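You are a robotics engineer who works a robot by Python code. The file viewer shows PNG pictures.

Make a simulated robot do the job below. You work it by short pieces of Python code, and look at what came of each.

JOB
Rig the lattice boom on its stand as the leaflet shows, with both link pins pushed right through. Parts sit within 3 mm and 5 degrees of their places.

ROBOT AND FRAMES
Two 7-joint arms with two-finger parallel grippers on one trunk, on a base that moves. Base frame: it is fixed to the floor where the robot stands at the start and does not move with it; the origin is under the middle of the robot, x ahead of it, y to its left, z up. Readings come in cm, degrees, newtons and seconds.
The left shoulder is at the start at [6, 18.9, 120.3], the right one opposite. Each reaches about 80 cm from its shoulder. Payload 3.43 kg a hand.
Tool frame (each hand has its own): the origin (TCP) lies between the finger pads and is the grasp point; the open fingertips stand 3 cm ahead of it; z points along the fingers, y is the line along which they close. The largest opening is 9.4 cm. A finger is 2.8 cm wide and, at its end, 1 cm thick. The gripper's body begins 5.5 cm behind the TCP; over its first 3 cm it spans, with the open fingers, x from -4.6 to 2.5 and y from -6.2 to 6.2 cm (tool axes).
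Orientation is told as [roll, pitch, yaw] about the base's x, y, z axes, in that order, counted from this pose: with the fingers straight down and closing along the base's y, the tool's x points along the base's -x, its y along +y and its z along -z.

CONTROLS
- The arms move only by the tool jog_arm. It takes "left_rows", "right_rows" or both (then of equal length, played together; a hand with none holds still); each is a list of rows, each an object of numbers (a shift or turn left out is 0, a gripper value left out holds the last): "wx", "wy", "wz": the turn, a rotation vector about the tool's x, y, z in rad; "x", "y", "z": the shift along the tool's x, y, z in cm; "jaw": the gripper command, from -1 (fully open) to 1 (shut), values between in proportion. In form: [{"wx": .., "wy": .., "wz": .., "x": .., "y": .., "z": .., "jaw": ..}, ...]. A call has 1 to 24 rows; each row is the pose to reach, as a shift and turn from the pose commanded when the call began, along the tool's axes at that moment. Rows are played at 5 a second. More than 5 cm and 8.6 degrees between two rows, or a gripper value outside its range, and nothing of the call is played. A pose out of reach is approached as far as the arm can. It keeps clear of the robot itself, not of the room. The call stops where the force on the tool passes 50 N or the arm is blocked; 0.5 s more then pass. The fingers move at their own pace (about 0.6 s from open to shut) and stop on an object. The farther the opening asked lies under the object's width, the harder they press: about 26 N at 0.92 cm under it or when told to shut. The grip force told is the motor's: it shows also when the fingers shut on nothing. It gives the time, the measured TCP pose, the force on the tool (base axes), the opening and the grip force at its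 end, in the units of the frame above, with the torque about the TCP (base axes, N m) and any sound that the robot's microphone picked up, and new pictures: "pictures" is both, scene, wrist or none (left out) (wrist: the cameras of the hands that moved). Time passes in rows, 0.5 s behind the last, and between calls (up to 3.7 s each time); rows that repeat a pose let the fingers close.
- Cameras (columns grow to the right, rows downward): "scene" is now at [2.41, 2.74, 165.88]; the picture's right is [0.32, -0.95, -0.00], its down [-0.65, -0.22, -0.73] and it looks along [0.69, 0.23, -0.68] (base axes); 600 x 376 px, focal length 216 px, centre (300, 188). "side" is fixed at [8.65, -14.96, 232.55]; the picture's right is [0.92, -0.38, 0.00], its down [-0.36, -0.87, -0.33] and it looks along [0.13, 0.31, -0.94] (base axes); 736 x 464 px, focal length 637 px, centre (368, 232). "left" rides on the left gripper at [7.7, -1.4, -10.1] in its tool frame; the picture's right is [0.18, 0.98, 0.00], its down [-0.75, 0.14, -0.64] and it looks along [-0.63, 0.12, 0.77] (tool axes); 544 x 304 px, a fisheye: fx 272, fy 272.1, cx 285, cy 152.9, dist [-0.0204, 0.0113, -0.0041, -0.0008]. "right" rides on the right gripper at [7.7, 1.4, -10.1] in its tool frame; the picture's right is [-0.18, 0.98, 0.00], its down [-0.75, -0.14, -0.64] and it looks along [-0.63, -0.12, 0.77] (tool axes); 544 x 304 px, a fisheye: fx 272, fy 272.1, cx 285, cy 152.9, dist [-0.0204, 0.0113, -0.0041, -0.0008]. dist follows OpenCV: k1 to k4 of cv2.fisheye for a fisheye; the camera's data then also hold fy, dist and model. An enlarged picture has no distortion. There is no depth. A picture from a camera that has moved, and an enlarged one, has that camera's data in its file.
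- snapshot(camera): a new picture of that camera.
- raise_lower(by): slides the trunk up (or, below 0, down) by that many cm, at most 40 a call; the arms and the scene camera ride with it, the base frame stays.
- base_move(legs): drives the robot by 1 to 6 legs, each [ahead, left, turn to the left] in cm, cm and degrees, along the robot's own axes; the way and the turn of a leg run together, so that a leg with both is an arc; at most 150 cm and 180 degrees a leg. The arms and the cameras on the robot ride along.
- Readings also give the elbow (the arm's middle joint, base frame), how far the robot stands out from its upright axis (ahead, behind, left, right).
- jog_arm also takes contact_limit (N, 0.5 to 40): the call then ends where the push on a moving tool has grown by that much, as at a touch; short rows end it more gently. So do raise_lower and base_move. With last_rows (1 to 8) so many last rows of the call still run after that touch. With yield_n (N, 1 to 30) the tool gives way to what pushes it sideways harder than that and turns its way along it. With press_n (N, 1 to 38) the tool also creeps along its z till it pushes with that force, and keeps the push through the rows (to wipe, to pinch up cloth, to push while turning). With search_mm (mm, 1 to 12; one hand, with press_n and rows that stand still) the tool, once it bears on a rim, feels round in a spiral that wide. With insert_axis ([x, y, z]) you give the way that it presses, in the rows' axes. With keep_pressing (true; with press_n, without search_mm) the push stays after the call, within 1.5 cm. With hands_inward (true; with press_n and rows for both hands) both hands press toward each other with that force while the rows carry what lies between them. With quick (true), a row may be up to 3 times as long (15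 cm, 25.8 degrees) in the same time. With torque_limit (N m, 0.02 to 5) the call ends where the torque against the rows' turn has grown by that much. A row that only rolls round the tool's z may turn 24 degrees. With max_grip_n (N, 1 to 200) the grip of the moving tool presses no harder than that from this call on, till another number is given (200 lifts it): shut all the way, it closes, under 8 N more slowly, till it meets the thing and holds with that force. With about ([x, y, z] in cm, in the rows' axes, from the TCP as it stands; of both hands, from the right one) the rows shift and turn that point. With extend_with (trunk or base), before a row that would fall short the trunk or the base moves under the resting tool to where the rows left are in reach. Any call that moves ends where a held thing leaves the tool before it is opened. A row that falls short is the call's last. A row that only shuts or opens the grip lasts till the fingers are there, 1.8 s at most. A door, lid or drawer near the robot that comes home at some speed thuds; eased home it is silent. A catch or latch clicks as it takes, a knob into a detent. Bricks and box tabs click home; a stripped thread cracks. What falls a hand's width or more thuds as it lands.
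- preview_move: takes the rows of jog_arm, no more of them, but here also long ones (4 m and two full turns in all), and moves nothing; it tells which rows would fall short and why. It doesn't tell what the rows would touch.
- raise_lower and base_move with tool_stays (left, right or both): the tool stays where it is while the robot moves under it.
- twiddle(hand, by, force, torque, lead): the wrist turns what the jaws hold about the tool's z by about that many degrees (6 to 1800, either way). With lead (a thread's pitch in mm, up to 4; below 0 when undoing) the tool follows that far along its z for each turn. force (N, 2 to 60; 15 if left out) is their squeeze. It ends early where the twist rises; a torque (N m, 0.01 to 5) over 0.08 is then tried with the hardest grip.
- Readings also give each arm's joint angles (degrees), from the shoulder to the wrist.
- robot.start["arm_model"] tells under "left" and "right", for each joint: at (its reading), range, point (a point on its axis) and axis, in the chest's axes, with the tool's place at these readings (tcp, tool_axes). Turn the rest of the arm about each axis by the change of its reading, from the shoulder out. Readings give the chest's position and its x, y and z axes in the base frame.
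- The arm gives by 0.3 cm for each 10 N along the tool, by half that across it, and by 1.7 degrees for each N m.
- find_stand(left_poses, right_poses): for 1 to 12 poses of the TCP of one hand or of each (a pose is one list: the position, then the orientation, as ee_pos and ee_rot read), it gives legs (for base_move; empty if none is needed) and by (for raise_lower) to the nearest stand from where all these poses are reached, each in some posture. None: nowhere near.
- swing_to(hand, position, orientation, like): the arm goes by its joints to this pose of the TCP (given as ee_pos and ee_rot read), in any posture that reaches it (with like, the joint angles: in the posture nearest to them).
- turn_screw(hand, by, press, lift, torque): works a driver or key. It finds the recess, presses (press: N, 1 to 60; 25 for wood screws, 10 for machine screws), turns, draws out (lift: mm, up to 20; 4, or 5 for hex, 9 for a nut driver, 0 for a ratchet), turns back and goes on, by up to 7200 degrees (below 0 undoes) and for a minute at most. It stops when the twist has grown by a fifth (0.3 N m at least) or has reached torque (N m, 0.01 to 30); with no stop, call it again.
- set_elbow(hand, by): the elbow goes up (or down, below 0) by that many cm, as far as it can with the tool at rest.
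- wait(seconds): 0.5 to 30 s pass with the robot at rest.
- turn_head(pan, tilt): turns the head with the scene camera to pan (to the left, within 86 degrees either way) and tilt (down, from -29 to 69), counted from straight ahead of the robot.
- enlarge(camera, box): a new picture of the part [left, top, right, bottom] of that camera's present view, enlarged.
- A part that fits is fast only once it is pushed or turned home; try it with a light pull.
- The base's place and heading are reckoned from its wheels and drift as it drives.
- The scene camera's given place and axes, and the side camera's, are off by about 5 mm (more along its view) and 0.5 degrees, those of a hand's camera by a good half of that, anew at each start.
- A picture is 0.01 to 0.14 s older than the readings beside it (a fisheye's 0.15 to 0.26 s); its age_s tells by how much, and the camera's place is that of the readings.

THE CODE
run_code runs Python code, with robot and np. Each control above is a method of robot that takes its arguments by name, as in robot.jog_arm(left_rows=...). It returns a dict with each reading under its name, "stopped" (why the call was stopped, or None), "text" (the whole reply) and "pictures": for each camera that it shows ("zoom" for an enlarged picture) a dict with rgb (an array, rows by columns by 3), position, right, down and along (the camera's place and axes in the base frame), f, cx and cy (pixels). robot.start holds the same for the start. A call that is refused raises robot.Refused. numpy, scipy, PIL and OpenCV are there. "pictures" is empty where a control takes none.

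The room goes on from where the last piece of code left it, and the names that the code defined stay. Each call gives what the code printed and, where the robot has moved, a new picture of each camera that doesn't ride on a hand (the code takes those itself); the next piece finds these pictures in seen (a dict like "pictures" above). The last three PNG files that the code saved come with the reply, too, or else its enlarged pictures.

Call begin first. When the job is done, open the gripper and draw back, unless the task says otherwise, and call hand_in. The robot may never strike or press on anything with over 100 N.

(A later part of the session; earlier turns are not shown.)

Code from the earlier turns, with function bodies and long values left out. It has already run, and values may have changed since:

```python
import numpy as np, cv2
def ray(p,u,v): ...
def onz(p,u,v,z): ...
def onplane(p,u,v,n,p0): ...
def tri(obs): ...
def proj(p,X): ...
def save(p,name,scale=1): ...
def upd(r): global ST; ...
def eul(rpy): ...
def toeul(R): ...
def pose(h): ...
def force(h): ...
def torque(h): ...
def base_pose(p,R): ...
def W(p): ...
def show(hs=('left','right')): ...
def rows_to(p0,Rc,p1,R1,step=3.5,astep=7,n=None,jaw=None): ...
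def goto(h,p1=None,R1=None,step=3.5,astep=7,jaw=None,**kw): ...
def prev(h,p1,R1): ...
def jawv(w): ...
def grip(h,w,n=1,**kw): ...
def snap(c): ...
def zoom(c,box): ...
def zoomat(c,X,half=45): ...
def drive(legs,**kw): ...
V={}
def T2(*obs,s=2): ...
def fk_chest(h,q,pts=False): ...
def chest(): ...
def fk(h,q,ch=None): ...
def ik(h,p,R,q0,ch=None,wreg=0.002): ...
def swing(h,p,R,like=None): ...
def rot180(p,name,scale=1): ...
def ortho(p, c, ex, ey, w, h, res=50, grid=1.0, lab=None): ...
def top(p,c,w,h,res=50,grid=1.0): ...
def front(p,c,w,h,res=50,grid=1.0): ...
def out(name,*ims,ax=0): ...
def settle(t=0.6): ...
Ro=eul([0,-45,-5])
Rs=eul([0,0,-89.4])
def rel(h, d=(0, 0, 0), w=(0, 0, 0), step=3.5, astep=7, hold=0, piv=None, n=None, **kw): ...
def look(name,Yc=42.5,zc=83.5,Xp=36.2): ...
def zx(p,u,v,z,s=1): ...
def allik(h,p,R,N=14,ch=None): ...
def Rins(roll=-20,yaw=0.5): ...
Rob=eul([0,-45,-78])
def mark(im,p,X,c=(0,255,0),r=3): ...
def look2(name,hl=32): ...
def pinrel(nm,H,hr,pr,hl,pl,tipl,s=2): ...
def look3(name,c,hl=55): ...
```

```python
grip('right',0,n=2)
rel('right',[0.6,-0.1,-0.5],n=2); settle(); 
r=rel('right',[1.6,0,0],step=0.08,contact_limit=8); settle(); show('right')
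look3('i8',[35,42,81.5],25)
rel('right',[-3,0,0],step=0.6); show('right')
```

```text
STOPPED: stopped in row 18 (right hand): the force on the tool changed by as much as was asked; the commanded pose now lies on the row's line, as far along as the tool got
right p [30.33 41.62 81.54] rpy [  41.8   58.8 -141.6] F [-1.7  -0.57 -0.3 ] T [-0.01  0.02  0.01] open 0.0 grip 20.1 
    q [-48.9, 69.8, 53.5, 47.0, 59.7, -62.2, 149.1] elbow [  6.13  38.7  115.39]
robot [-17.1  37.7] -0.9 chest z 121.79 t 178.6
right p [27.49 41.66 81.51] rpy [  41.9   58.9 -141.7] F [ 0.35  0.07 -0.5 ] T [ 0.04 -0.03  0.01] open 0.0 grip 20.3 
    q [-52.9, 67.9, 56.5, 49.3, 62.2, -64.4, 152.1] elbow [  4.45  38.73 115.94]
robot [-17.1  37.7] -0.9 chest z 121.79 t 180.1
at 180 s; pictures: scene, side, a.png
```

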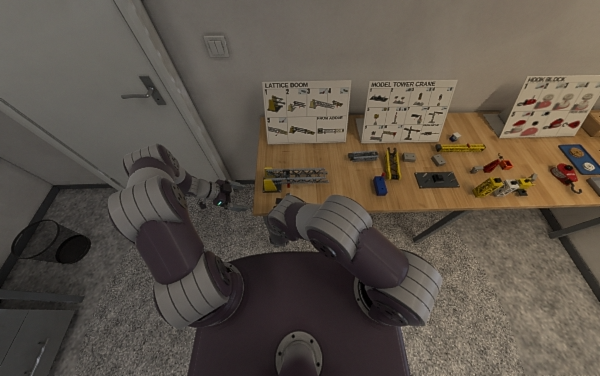

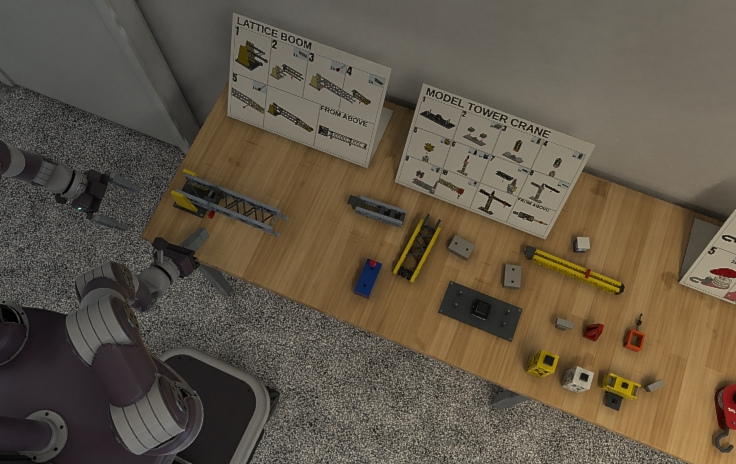

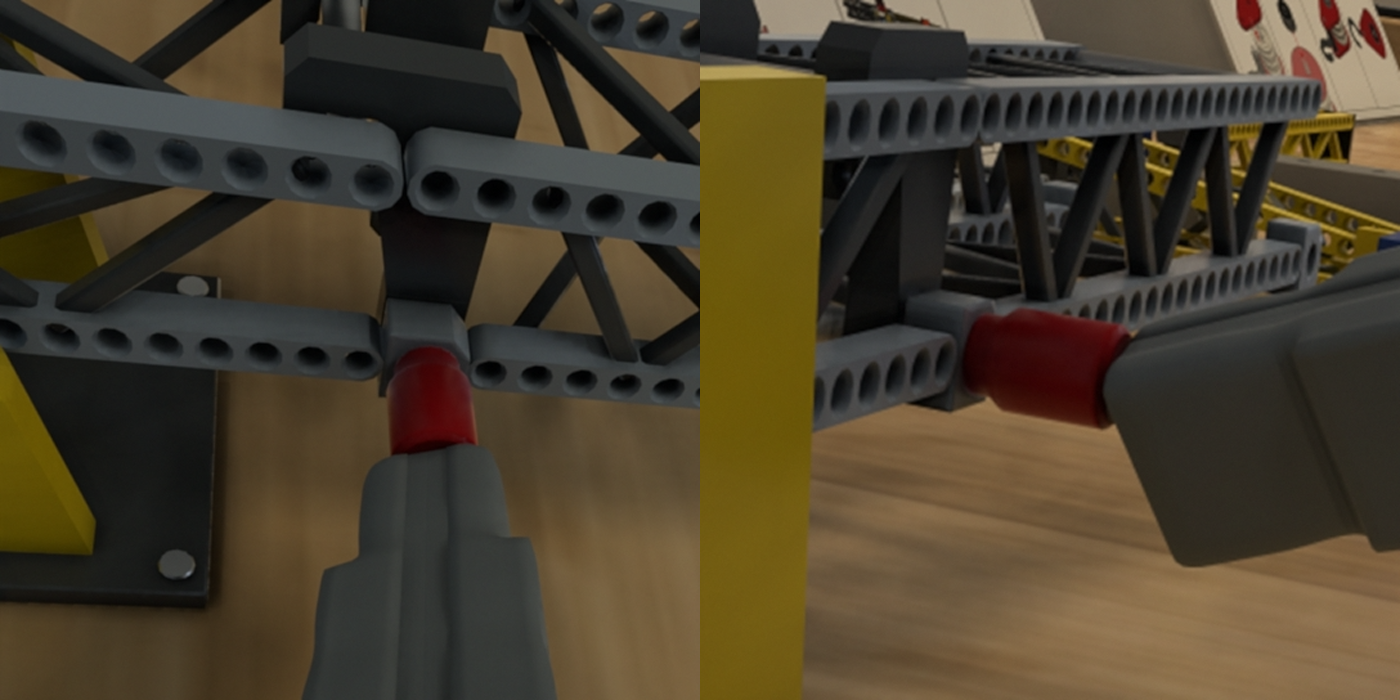

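```python
goto('right',[24,36,100],Rins(),step=2.5)
q,e=ik('right',np.array([28,8,102.]),eul([0,0,-120]),[0,20,40,90,0,25,110]); print(q,e)
swing('right',[28,8,102],eul([0,0,-120]),like=q); grip('right',9.4)
goto('left',[20,62,102],Rob,step=3)
drive([[9,-5,0]]); settle(); show()
goto('right',[44,-8,97],eul([0,0,-175])); settle(); show('right')
V['y1']=zoomat('right',[46,-9,78],110); save(V['y1'],'a.png',2)
```

```text
[ 14.09  23.7   34.65  84.21   0.05  37.5  104.85] 0.0003199369138650988
left p [ 28.7   56.83 101.96] rpy [ -0.1 -45.  -78.1] F [0.57 0.28 0.8 ] T [ 0.02 -0.05  0.01] open 9.42 grip 0.1 
    q [36.7, 19.5, 44.7, 95.0, -128.6, -55.9, 23.0] elbow [ 15.16  63.63 140.77]
right p [ 36.67   2.9  101.94] rpy [  -0.1   -0.1 -120.3] F [0.07 0.07 0.1 ] T [-0.03  0.01 -0.03] open 9.4 grip 0.1 
    q [14.2, 24.0, 33.0, 85.9, 0.0, 37.1, 105.0] elbow [ 18.13   8.06 142.01]
robot [-8.37 32.51] -1.1 chest z 121.82 t 190.1
right p [44.02 -8.17 97.06] rpy [   0.1   -0.1 -175. ] F [-1.2   0.35  0.8 ] T [ 0.01 -0.    0.02] open 9.4 grip 0.1 
    q [23.8, 52.1, 21.3, 57.6, -0.1, 48.9, 150.1] elbow [ 23.37   1.28 132.78]
robot [-8.37 32.51] -1.1 chest z 121.83 t 192.9
at 193 s; pictures: scene, side, a.png
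```

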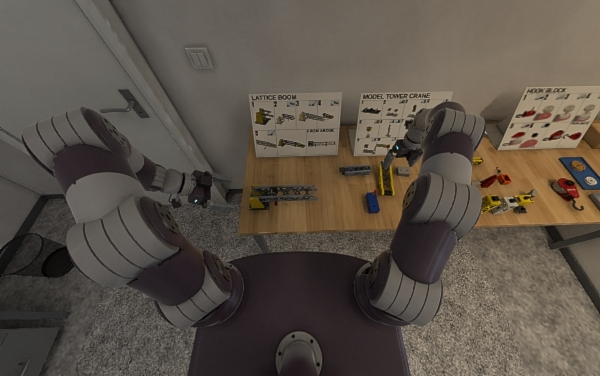

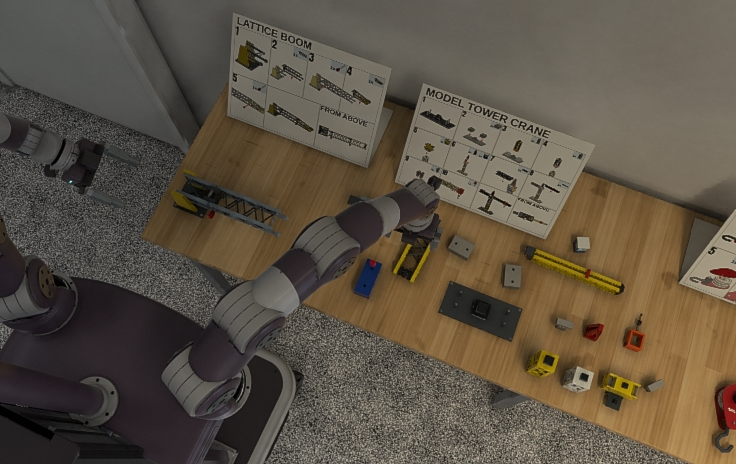

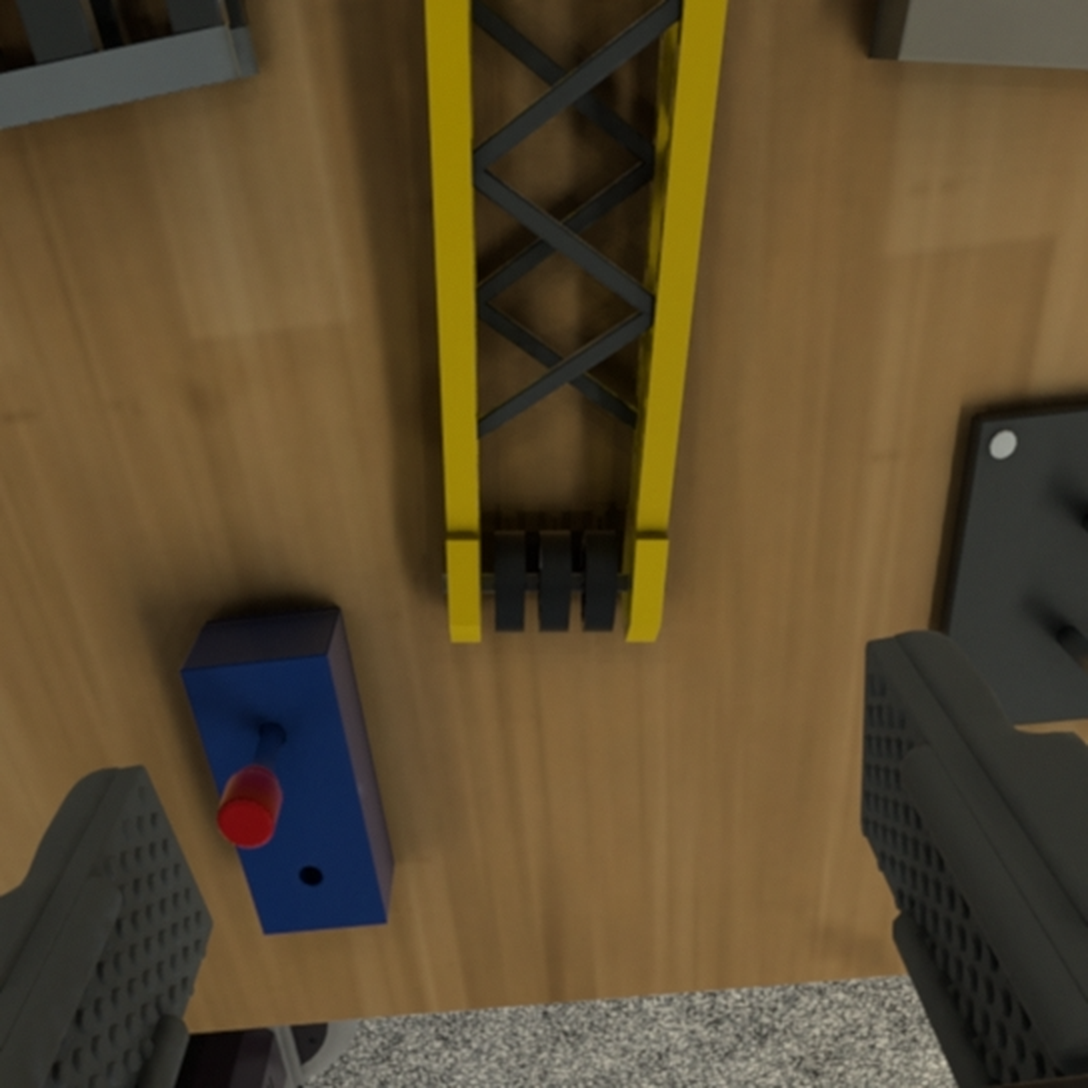

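```python
goto('right',[49,-9.5,89],eul([0,0,-180]),step=2,jaw=jawv(7.2)); settle(); show('right')
V['y2']=zoomat('right',[49,-9.5,78],150)
out('a.png',top('y1',[48,-9.5,79.7],12,22,res=45),top('y2',[48,-9.5,79.7],12,22,res=45),ax=1)
```

```text
right p [48.82 -9.46 89.21] rpy [  -0.3    0.1 -179.7] F [ 0.92  0.07 -0.1 ] T [0.02 0.01 0.01] open 7.21 grip 0.0 
    q [23.1, 90.1, -12.2, 46.9, 0.5, 55.1, 155.2] elbow [ 26.21   0.31 122.47]
robot [-8.37 32.51] -1.1 chest z 122.42 t 195.1
at 195 s; pictures: scene, side, a.png
```

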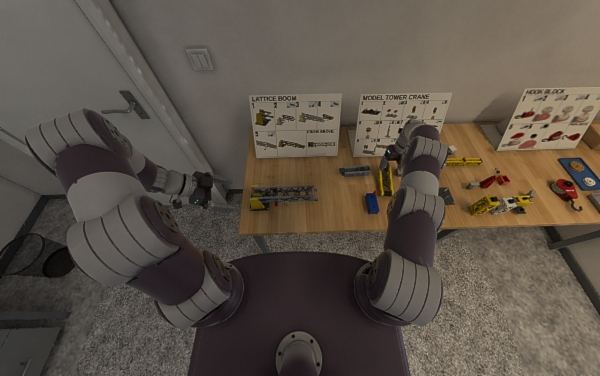

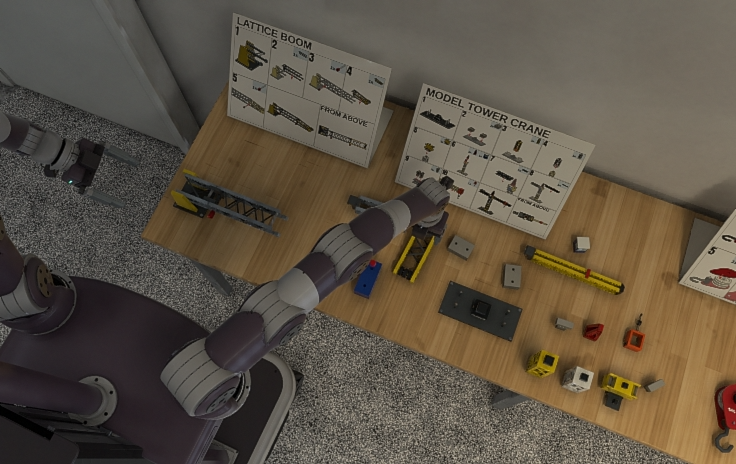

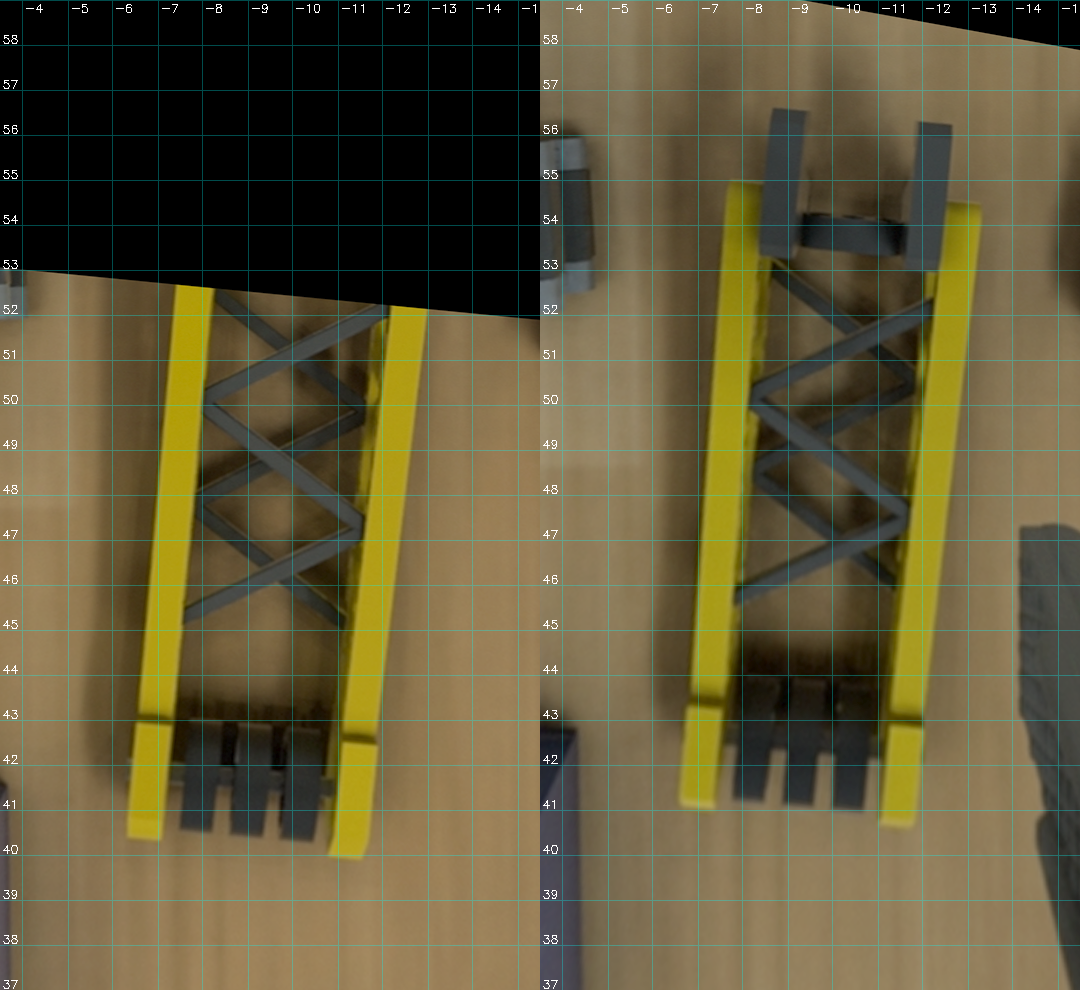

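```python
drive([[5.5,0,0]],tool_stays='right')
Ry_=eul([0,0,174.4])
goto('right',[49.5,-9.98,86],Ry_,step=1.5); settle(); show()
V['y3']=zoomat('right',[50,-10,78],150)
p_,R_=pose('right')
im=ortho('y3',[p_[0],p_[1],79.7],R_[:,1]*[1,1,0],R_[:,0]*[1,1,0],16,16,res=55,grid=0)
for k in range(-8,9):
    c=(255,0,0) if k==0 else (0,255,255)
    cv2.line(im,(440+55*k,0),(440+55*k,880),c,1); cv2.line(im,(0,440+55*k),(880,440+55*k),c,1)
out('a.png',im)
```

```text
left p [ 34.08  56.79 101.96] rpy [ -0.1 -45.1 -78. ] F [ 0.85  0.42 -0.6 ] T [ 0.01 -0.01 -0.03] open 9.42 grip 0.0 
    q [36.7, 20.3, 45.2, 94.5, -128.2, -55.5, 22.3] elbow [ 20.49  63.71 140.75]
right p [49.36 -9.93 85.95] rpy [ -0.1   0.1 174.4] F [ 0.14 -0.57 -0.8 ] T [-0.04  0.    0.  ] open 7.21 grip 0.0 
    q [25.8, 82.3, -5.9, 63.4, 0.2, 40.1, 158.6] elbow [ 31.33  -0.97 124.87]
robot [-2.79 32.84] -0.9 chest z 122.44 t 198.7
at 199 s; pictures: scene, side, a.png
```

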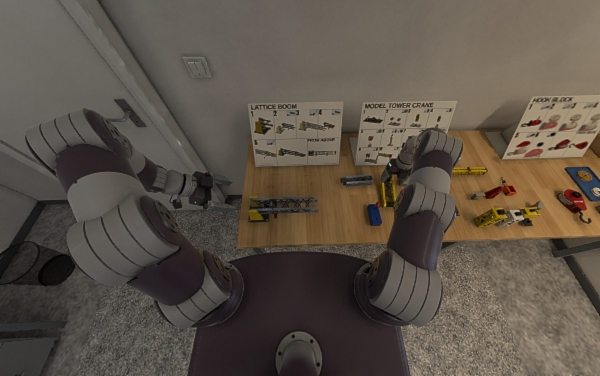

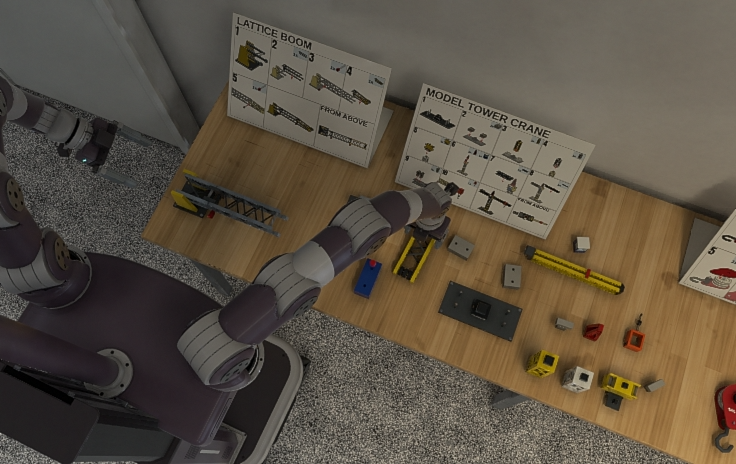

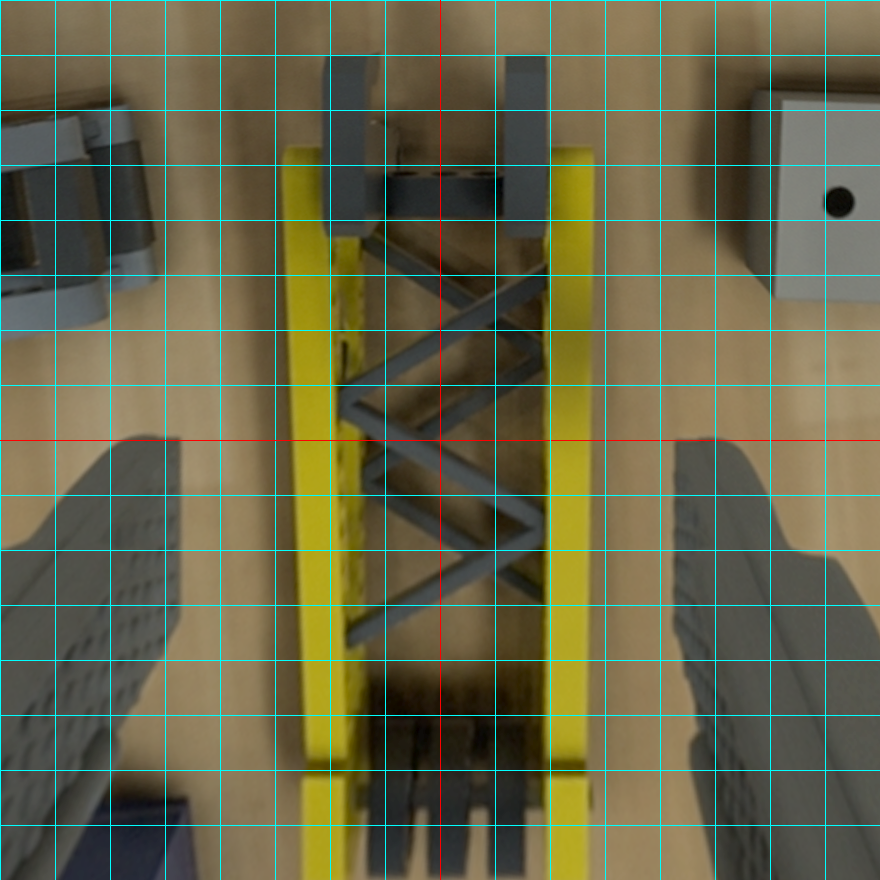

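```python
rel('right',[0,0,-3],step=1)
rel('right',[0,0,79.22-pose('right')[0][2]],step=0.5,contact_limit=5); settle(); show('right')
grip('right',6.1); grip('right',0,n=2); settle(); show('right')
V['y4']=snap('right')
rel('right',[0,0,3],step=0.6); settle(); show('right')
V['y5']=snap('right'); out('a.png',np.array(V['y4']['rgb'],np.uint8),np.array(V['y5']['rgb'],np.uint8),ax=1)
```

```text
right p [49.26 -9.99 79.42] rpy [ -0.1   0.1 174.5] F [ 0.42  0.57 -0.6 ] T [ 0.01 -0.01 -0.04] open 7.21 grip 0.0 
    q [25.9, 94.3, -6.2, 51.3, 0.2, 40.4, 158.5] elbow [ 30.94  -0.72 118.3 ]
robot [-2.79 32.84] -0.9 chest z 122.44 t 202.5
right p [49.23 -9.93 79.39] rpy [ -0.2   0.  174.5] F [ 0.49 -0.35 -0.3 ] T [ 0.01 -0.04  0.02] open 5.93 grip 26.4 
    q [25.9, 94.5, -6.2, 51.1, 0.2, 40.6, 158.6] elbow [ 30.87  -0.72 118.51]
robot [-2.79 32.84] -0.9 chest z 122.44 t 204.5
right p [ 49.25 -10.05  82.37] rpy [ -0.2   0.  174.5] F [ 0.    0.57 -0.7 ] T [-0.01 -0.01 -0.01] open 5.93 grip 26.1 
    q [25.8, 88.1, -5.2, 57.2, 0.1, 39.9, 158.6] elbow [ 30.92  -0.87 121.34]
robot [-2.79 32.84] -0.9 chest z 122.44 t 206.6
at 207 s; pictures: scene, side, a.png
```

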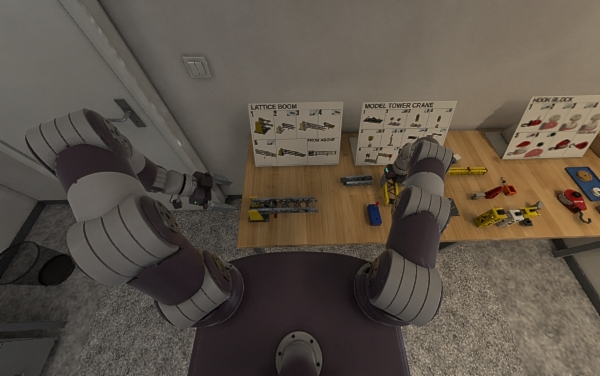

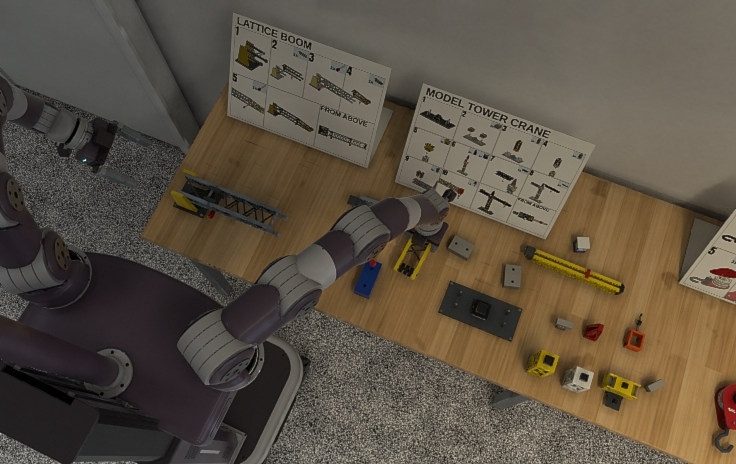

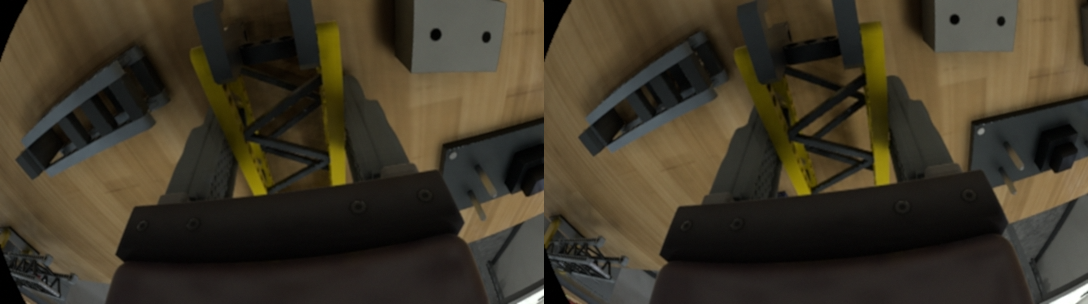

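```python
goto('right',[48,-9,99],Ry_,step=2)
goto('right',[46,2,101],eul([0,0,-90]),step=2,astep=5)
drive([[-14.3,-12.5,0.9]]); settle(); show()
q,e=ik('left',np.array([21,28.5,96.]),Ro,[-27,8,71,105,21,-50,3]); print(q,e)
```

```text
left p [ 19.67  45.78 101.79] rpy [ -0.1 -45.1 -76.4] F [-0.49 -0.07  0.5 ] T [ 0.05  0.02 -0.03] open 9.42 grip 0.2 
    q [36.7, 20.3, 45.2, 94.5, -128.2, -55.5, 22.3] elbow [  6.26  52.48 140.97]
right p [ 33.32  -8.49 100.97] rpy [ -0.   -0.3 -88.6] F [ 0.99 -0.71 -0.7 ] T [ 0.03 -0.01  0.  ] open 5.93 grip 25.9 
    q [13.5, 46.7, 2.2, 94.3, -0.5, 36.6, 76.1] elbow [ 14.67  -4.24 141.19]
robot [-16.89  20.6 ] 0.9 chest z 122.4 t 215.8
[-29.08   8.4   70.8  105.26  21.9  -49.1    2.36] 5.1921263184588936e-05
at 216 s; pictures: scene, side
```

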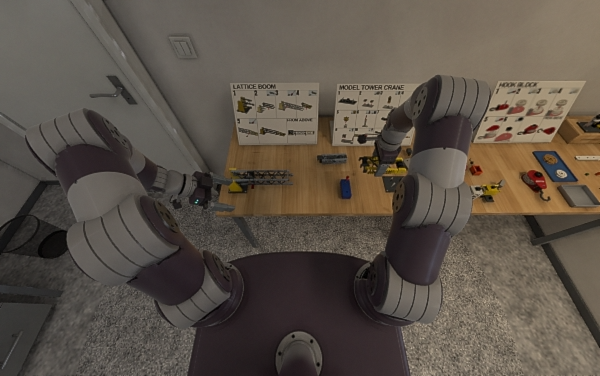

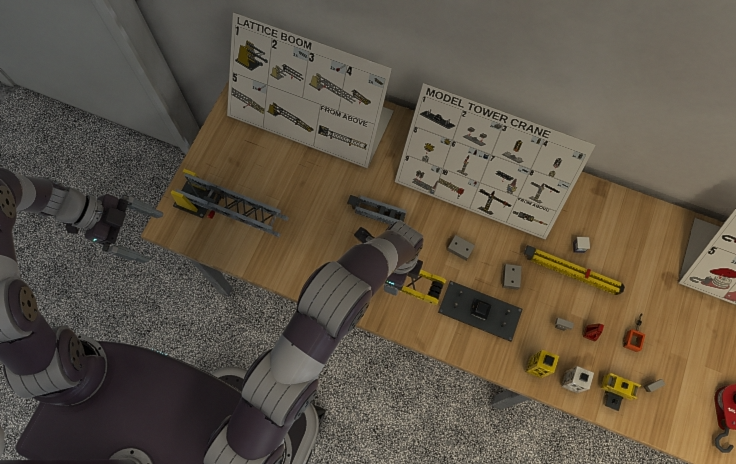

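```python
swing('left',[21,28.5,97],Ro,like=q)
goto('left',[24,25.4,85],Ro,step=2)
goto('right',[38.7,18,97],Rs,step=2.5)
goto('right',[38.7,19,91],Rs,step=1.5); settle(); show()
V['g1']=zoomat('left',[36,26,83],80); V['g2']=zoom('right',[130,0,430,140])
out('a.png',front('g1',[35.7,26,83],12,7,res=80),top('g2',[38.7,26,84.6],12,9,res=80))
```

```text
left p [23.66 25.55 84.82] rpy [  0.  -44.8  -4.9] F [-0.14 -0.42 -0.6 ] T [-0.02  0.01 -0.02] open 9.42 grip 0.1 
    q [-32.9, 38.3, 70.7, 78.5, 24.4, -51.7, 4.4] elbow [  9.26  26.35 126.82]
right p [38.95 18.96 91.23] rpy [  0.2   0.  -89.6] F [ 0.57  0.14 -0.7 ] T [ 0.04 -0.02  0.02] open 5.93 grip 26.0 
    q [-18.9, 71.7, 0.4, 65.1, -0.1, 42.5, 109.2] elbow [ 18.88  12.22 129.56]
robot [-16.89  20.6 ] 0.9 chest z 122.7 t 225.7
at 226 s; pictures: scene, side, a.png
```

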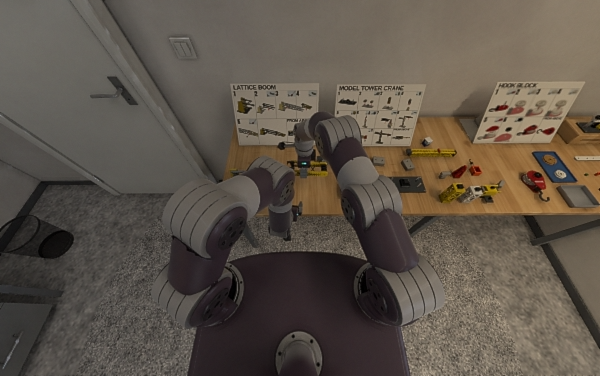

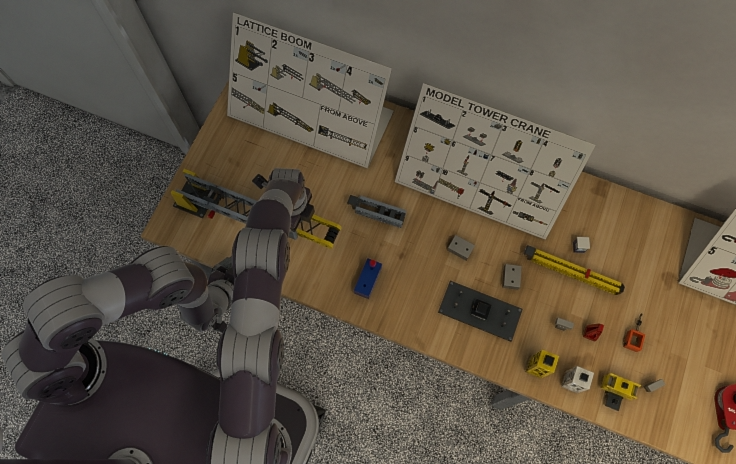

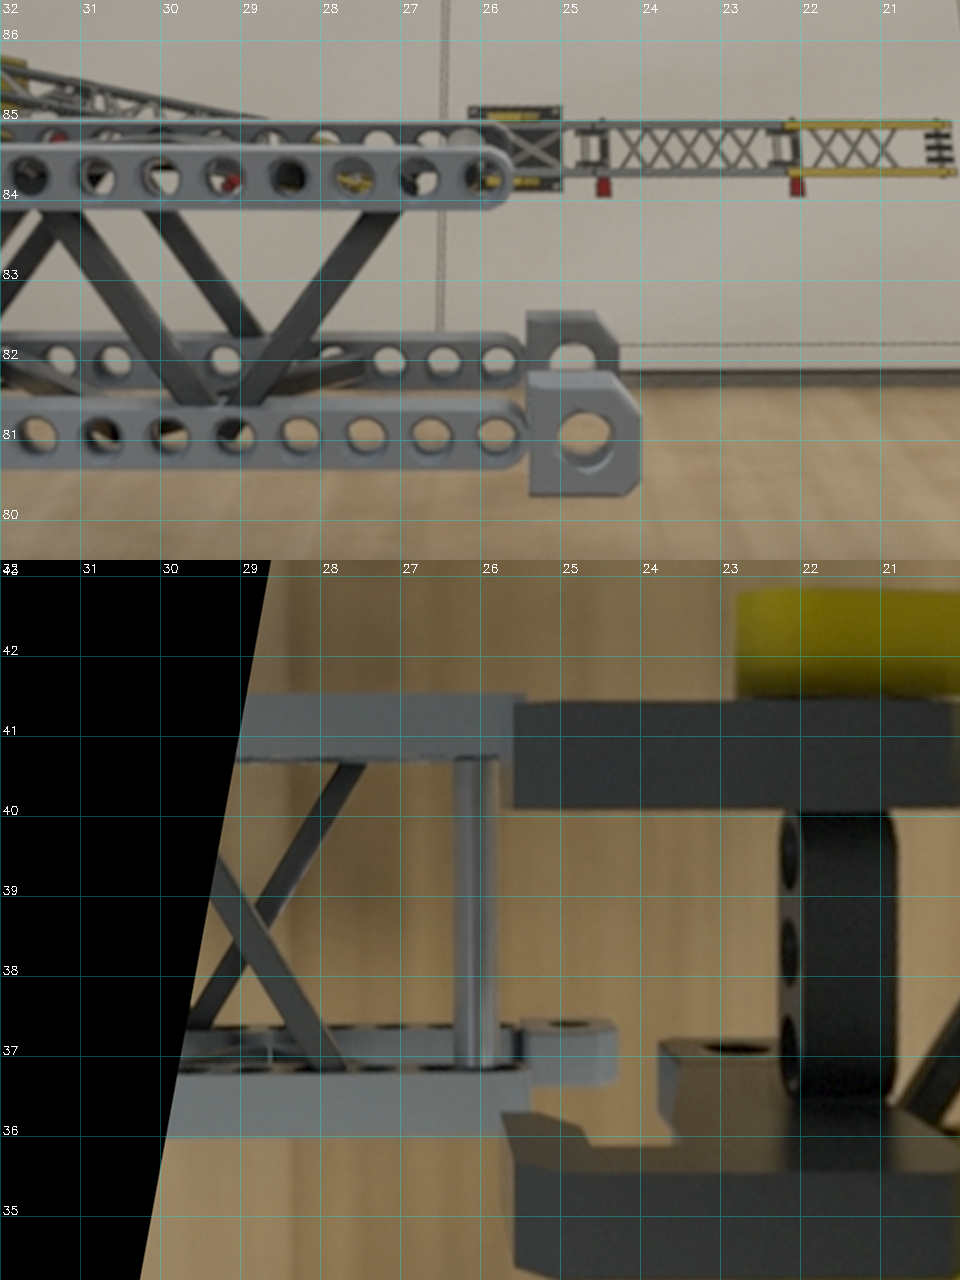

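```python
Rs2=eul([0,0,-89.9])
goto('right',[38.75,16,90],Rs2,step=1.5)
goto('right',[38.75,16,84.2],Rs2,step=1.2); settle(); show('right')
V['g3']=zoomat('left',[36,22.5,83],70); V['g4']=zoom('right',[150,0,400,140])
out('a.png',front('g3',[36.0,22.5,83],12,7,res=80),top('g4',[38.7,22.5,84.8],12,9,res=80))
```

```text
right p [38.93 15.9  84.19] rpy [  0.    0.1 -90. ] F [0.57 0.28 0.2 ] T [ 0.02  0.04 -0.03] open 5.93 grip 25.7 
    q [-15.7, 80.5, 2.3, 59.5, 0.1, 37.5, 106.3] elbow [ 20.23  10.6  124.05]
robot [-16.89  20.6 ] 0.9 chest z 122.7 t 228.7
at 229 s; pictures: scene, side, a.png
```

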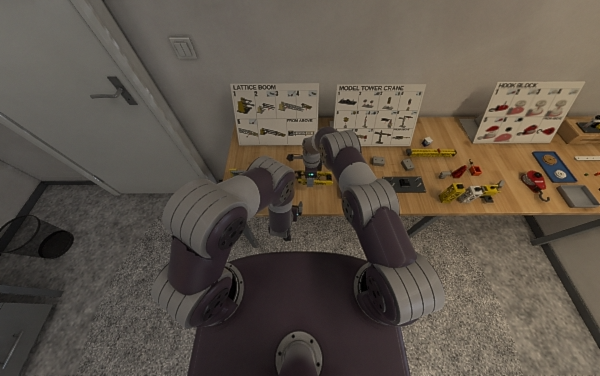

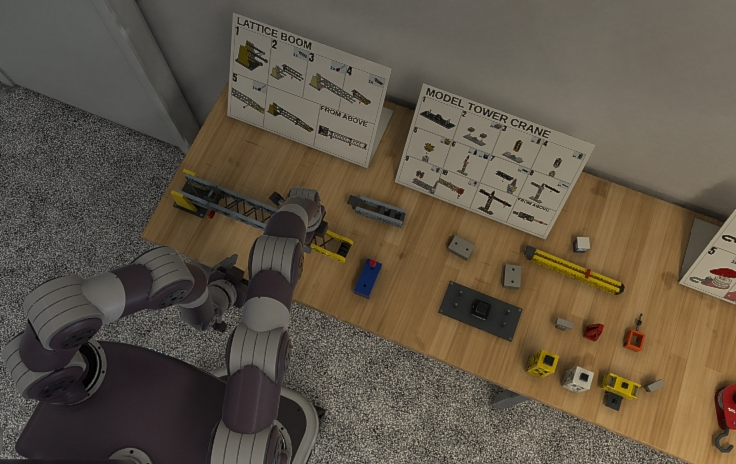

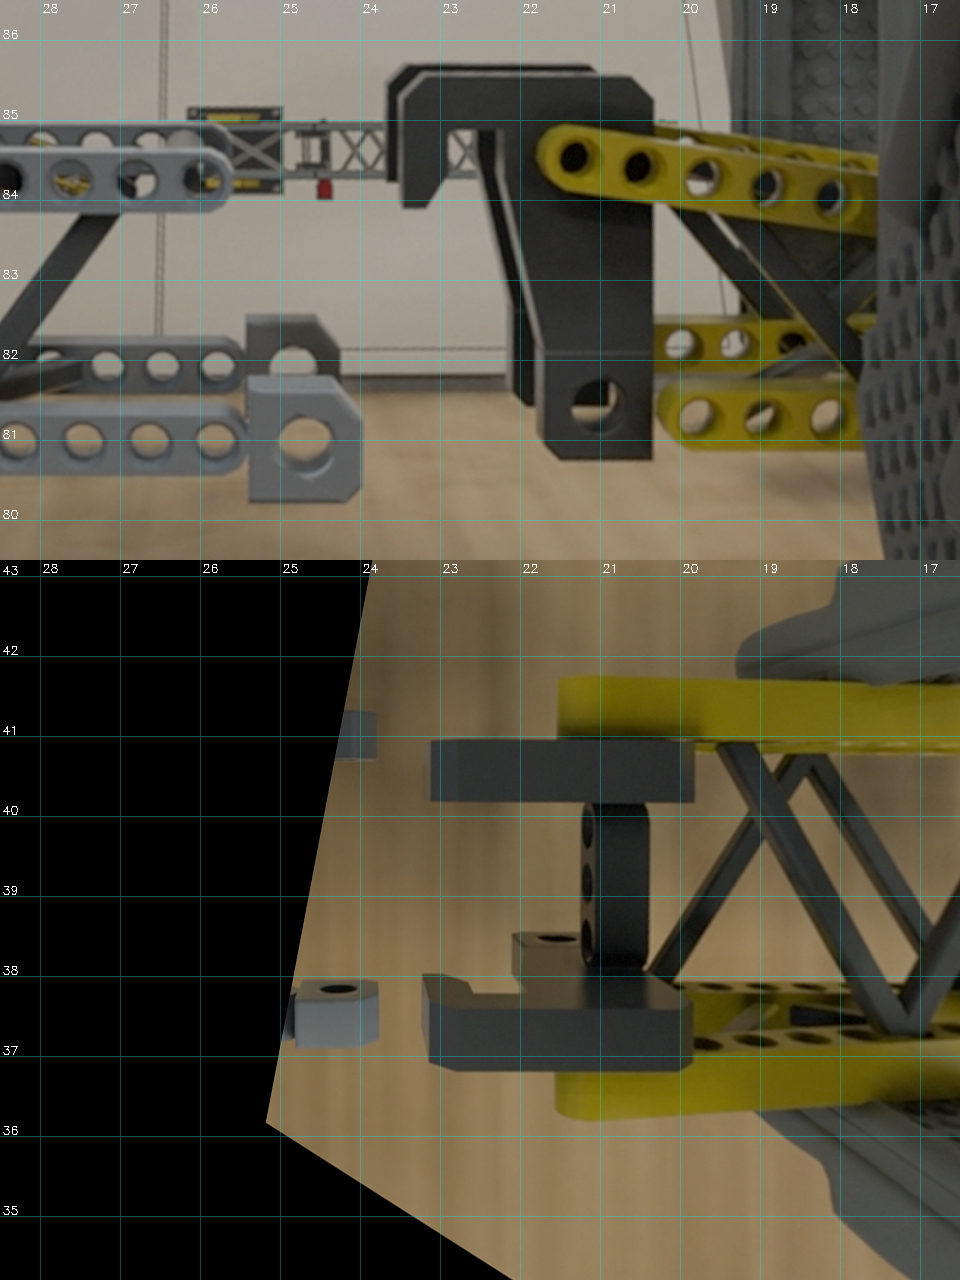

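```python
SLOT=[6.56,0,-0.36]
rel('right',[0,0,5],step=1.2)
rel('right',[-0.2,3.68,0],step=1)
rel('right',[0,0,-1],[-3,0,0],piv=SLOT,n=3)
rel('right',[0,0,-1.9],step=0.3,contact_limit=5); settle(); show('right')
def lookH(name,Yc=25.3):
    V[name+'l']=zoomat('left',[36,Yc,83.8],55); V[name+'r']=zoom('right',[160,0,380,120])
    a=front(name+'l',[36.5,Yc,83.8],7,8,res=90); 
    zs=pose('right')[0][2]+0.36+0.33-6.0*abs(pose('right')[1][2,0])
    out('a.png',a,top(name+'r',[38.8,Yc+1,84.65],4,8,res=90,grid=0.5),top(name+'r',[38.8,Yc-1,zs],4,8,res=90,grid=0.5),ax=1)
lookH('k1')
```

```text
right p [38.62 19.74 86.55] rpy [ -0.2  -2.9 -90.1] F [-1.2 -1.2 -0.2] T [ 0.04 -0.01 -0.03] open 5.93 grip 26.1 
    q [-20.8, 79.4, 1.1, 57.2, -4.0, 43.4, 114.4] elbow [ 19.12  13.17 124.89]
robot [-16.89  20.6 ] 0.9 chest z 122.7 t 234.6
at 235 s; pictures: scene, side, a.png
```

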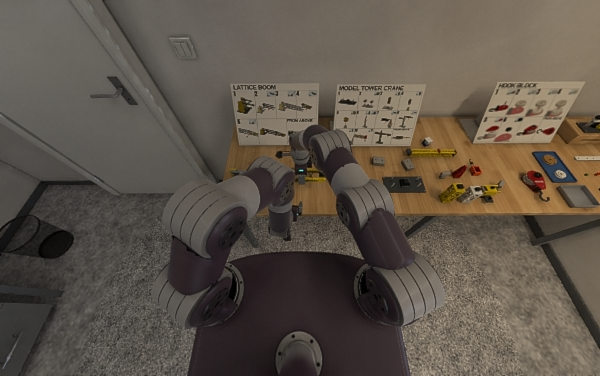

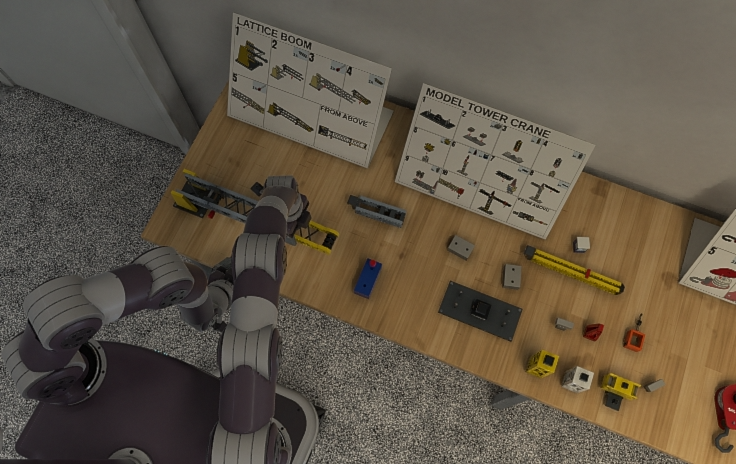

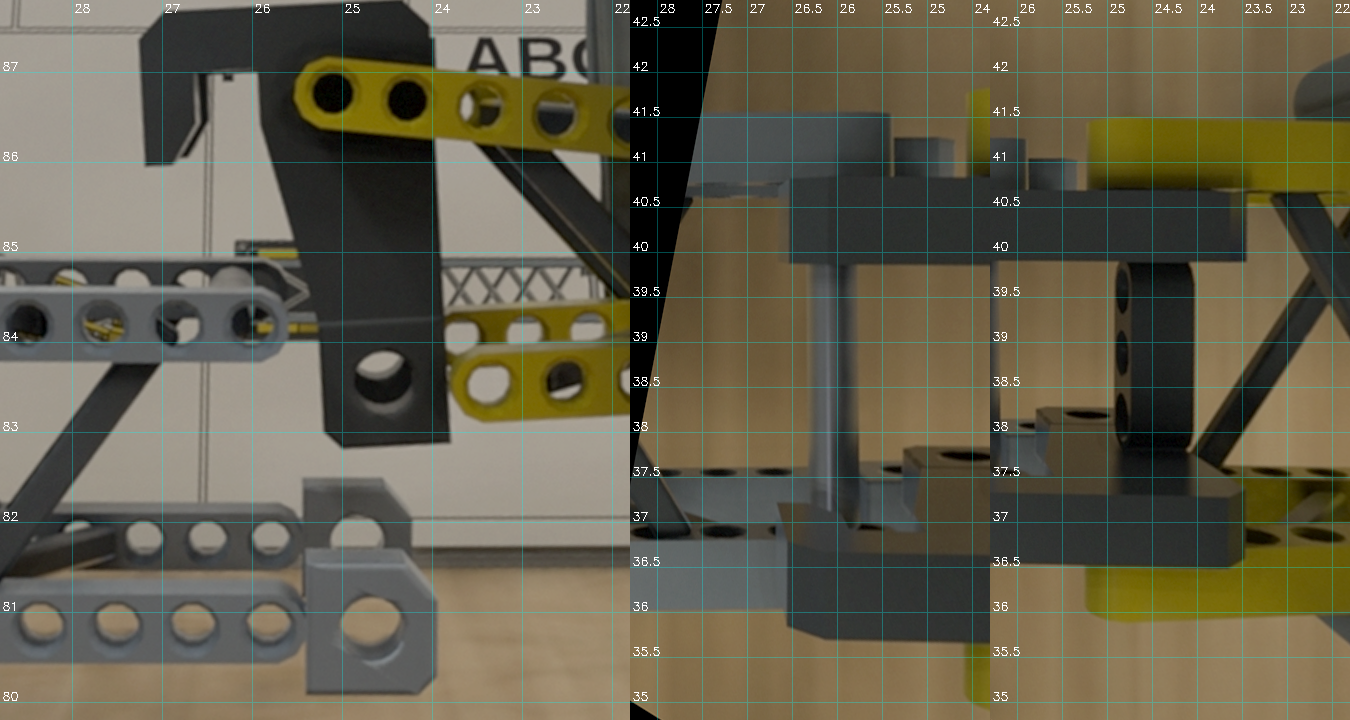

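```python
rel('right',[0.1,0,0],n=1)
rel('right',[0,0,-1.6],step=0.15,contact_limit=4,hold=2); settle(); show('right')
def lookH2(name,Yc=25.3):
    V[name+'l']=zoomat('left',[36,Yc,83.2],55); V[name+'r']=zoom('right',[160,0,380,120])
    a=front(name+'l',[36.2,Yc,83.2],8,8,res=90); b=cv2.resize(np.array(V[name+'r']['rgb'],np.uint8),(720,720),interpolation=cv2.INTER_CUBIC)
    out('a.png',a,(255*(b/255.)**0.7).astype(np.uint8),ax=1)
lookH2('k2')
```

```text
right p [38.67 19.71 84.95] rpy [  0.   -2.9 -90.2] F [ 0.57 -0.57 -0.3 ] T [ 0.03  0.01 -0.01] open 5.93 grip 26.1 
    q [-20.8, 82.2, 1.0, 54.8, -4.0, 43.1, 114.5] elbow [ 19.13  13.05 123.61]
robot [-16.89  20.6 ] 0.9 chest z 122.7 t 238.3
at 238 s; pictures: scene, side, a.png
```

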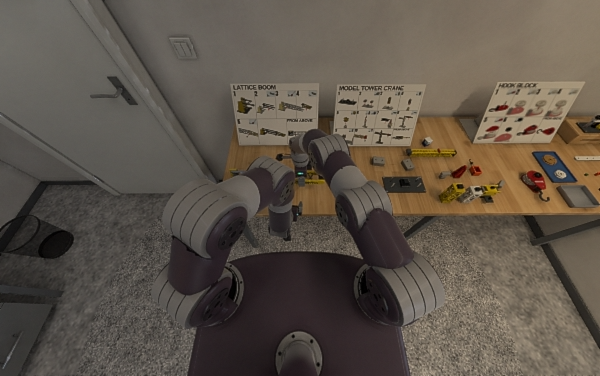

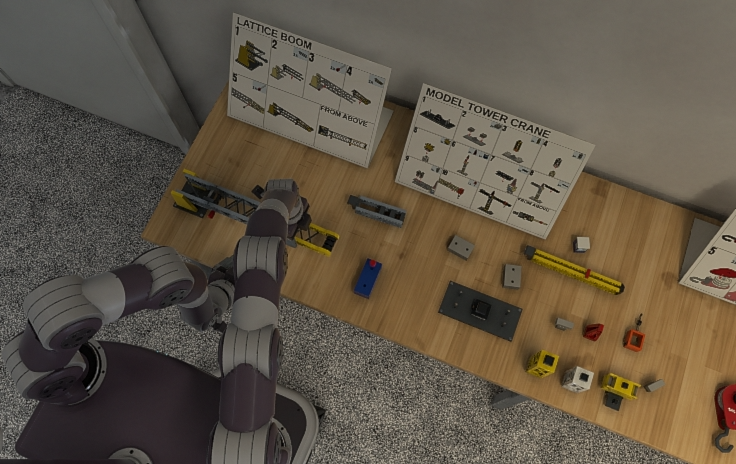

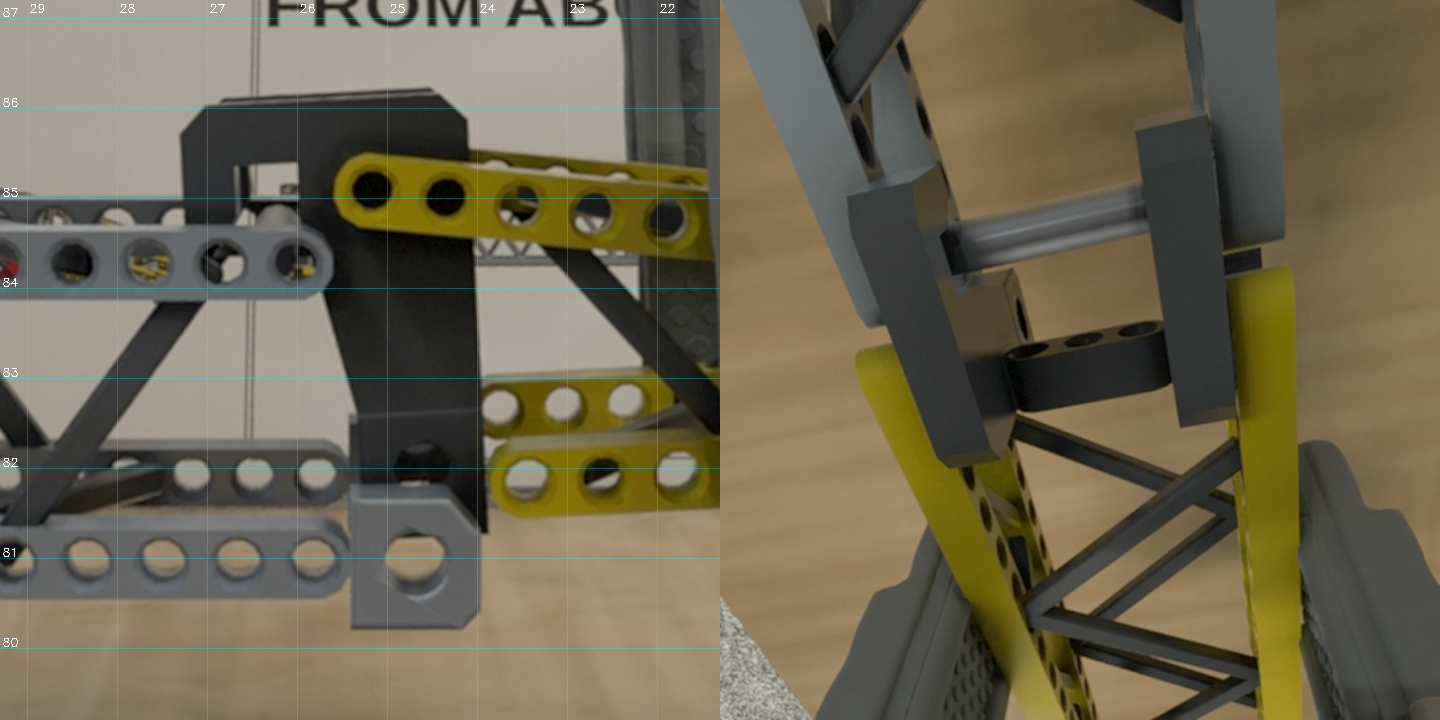

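```python
rel('right',[0,-0.05,0],n=1)
rel('right',[0,0,-0.78],step=0.1,contact_limit=4,hold=2); settle(1); show('right')
lookH2('k3')
```

```text
right p [38.59 19.77 84.16] rpy [ -0.2  -2.9 -90. ] F [-0.28  2.12 -0.4 ] T [ 0.08 -0.04  0.03] open 5.93 grip 25.8 
    q [-20.7, 84.1, 0.7, 52.9, -3.9, 43.5, 114.2] elbow [ 19.01  12.88 122.6 ]
robot [-16.89  20.6 ] 0.9 chest z 122.87 t 242.3
at 242 s; pictures: scene, side, a.png
```

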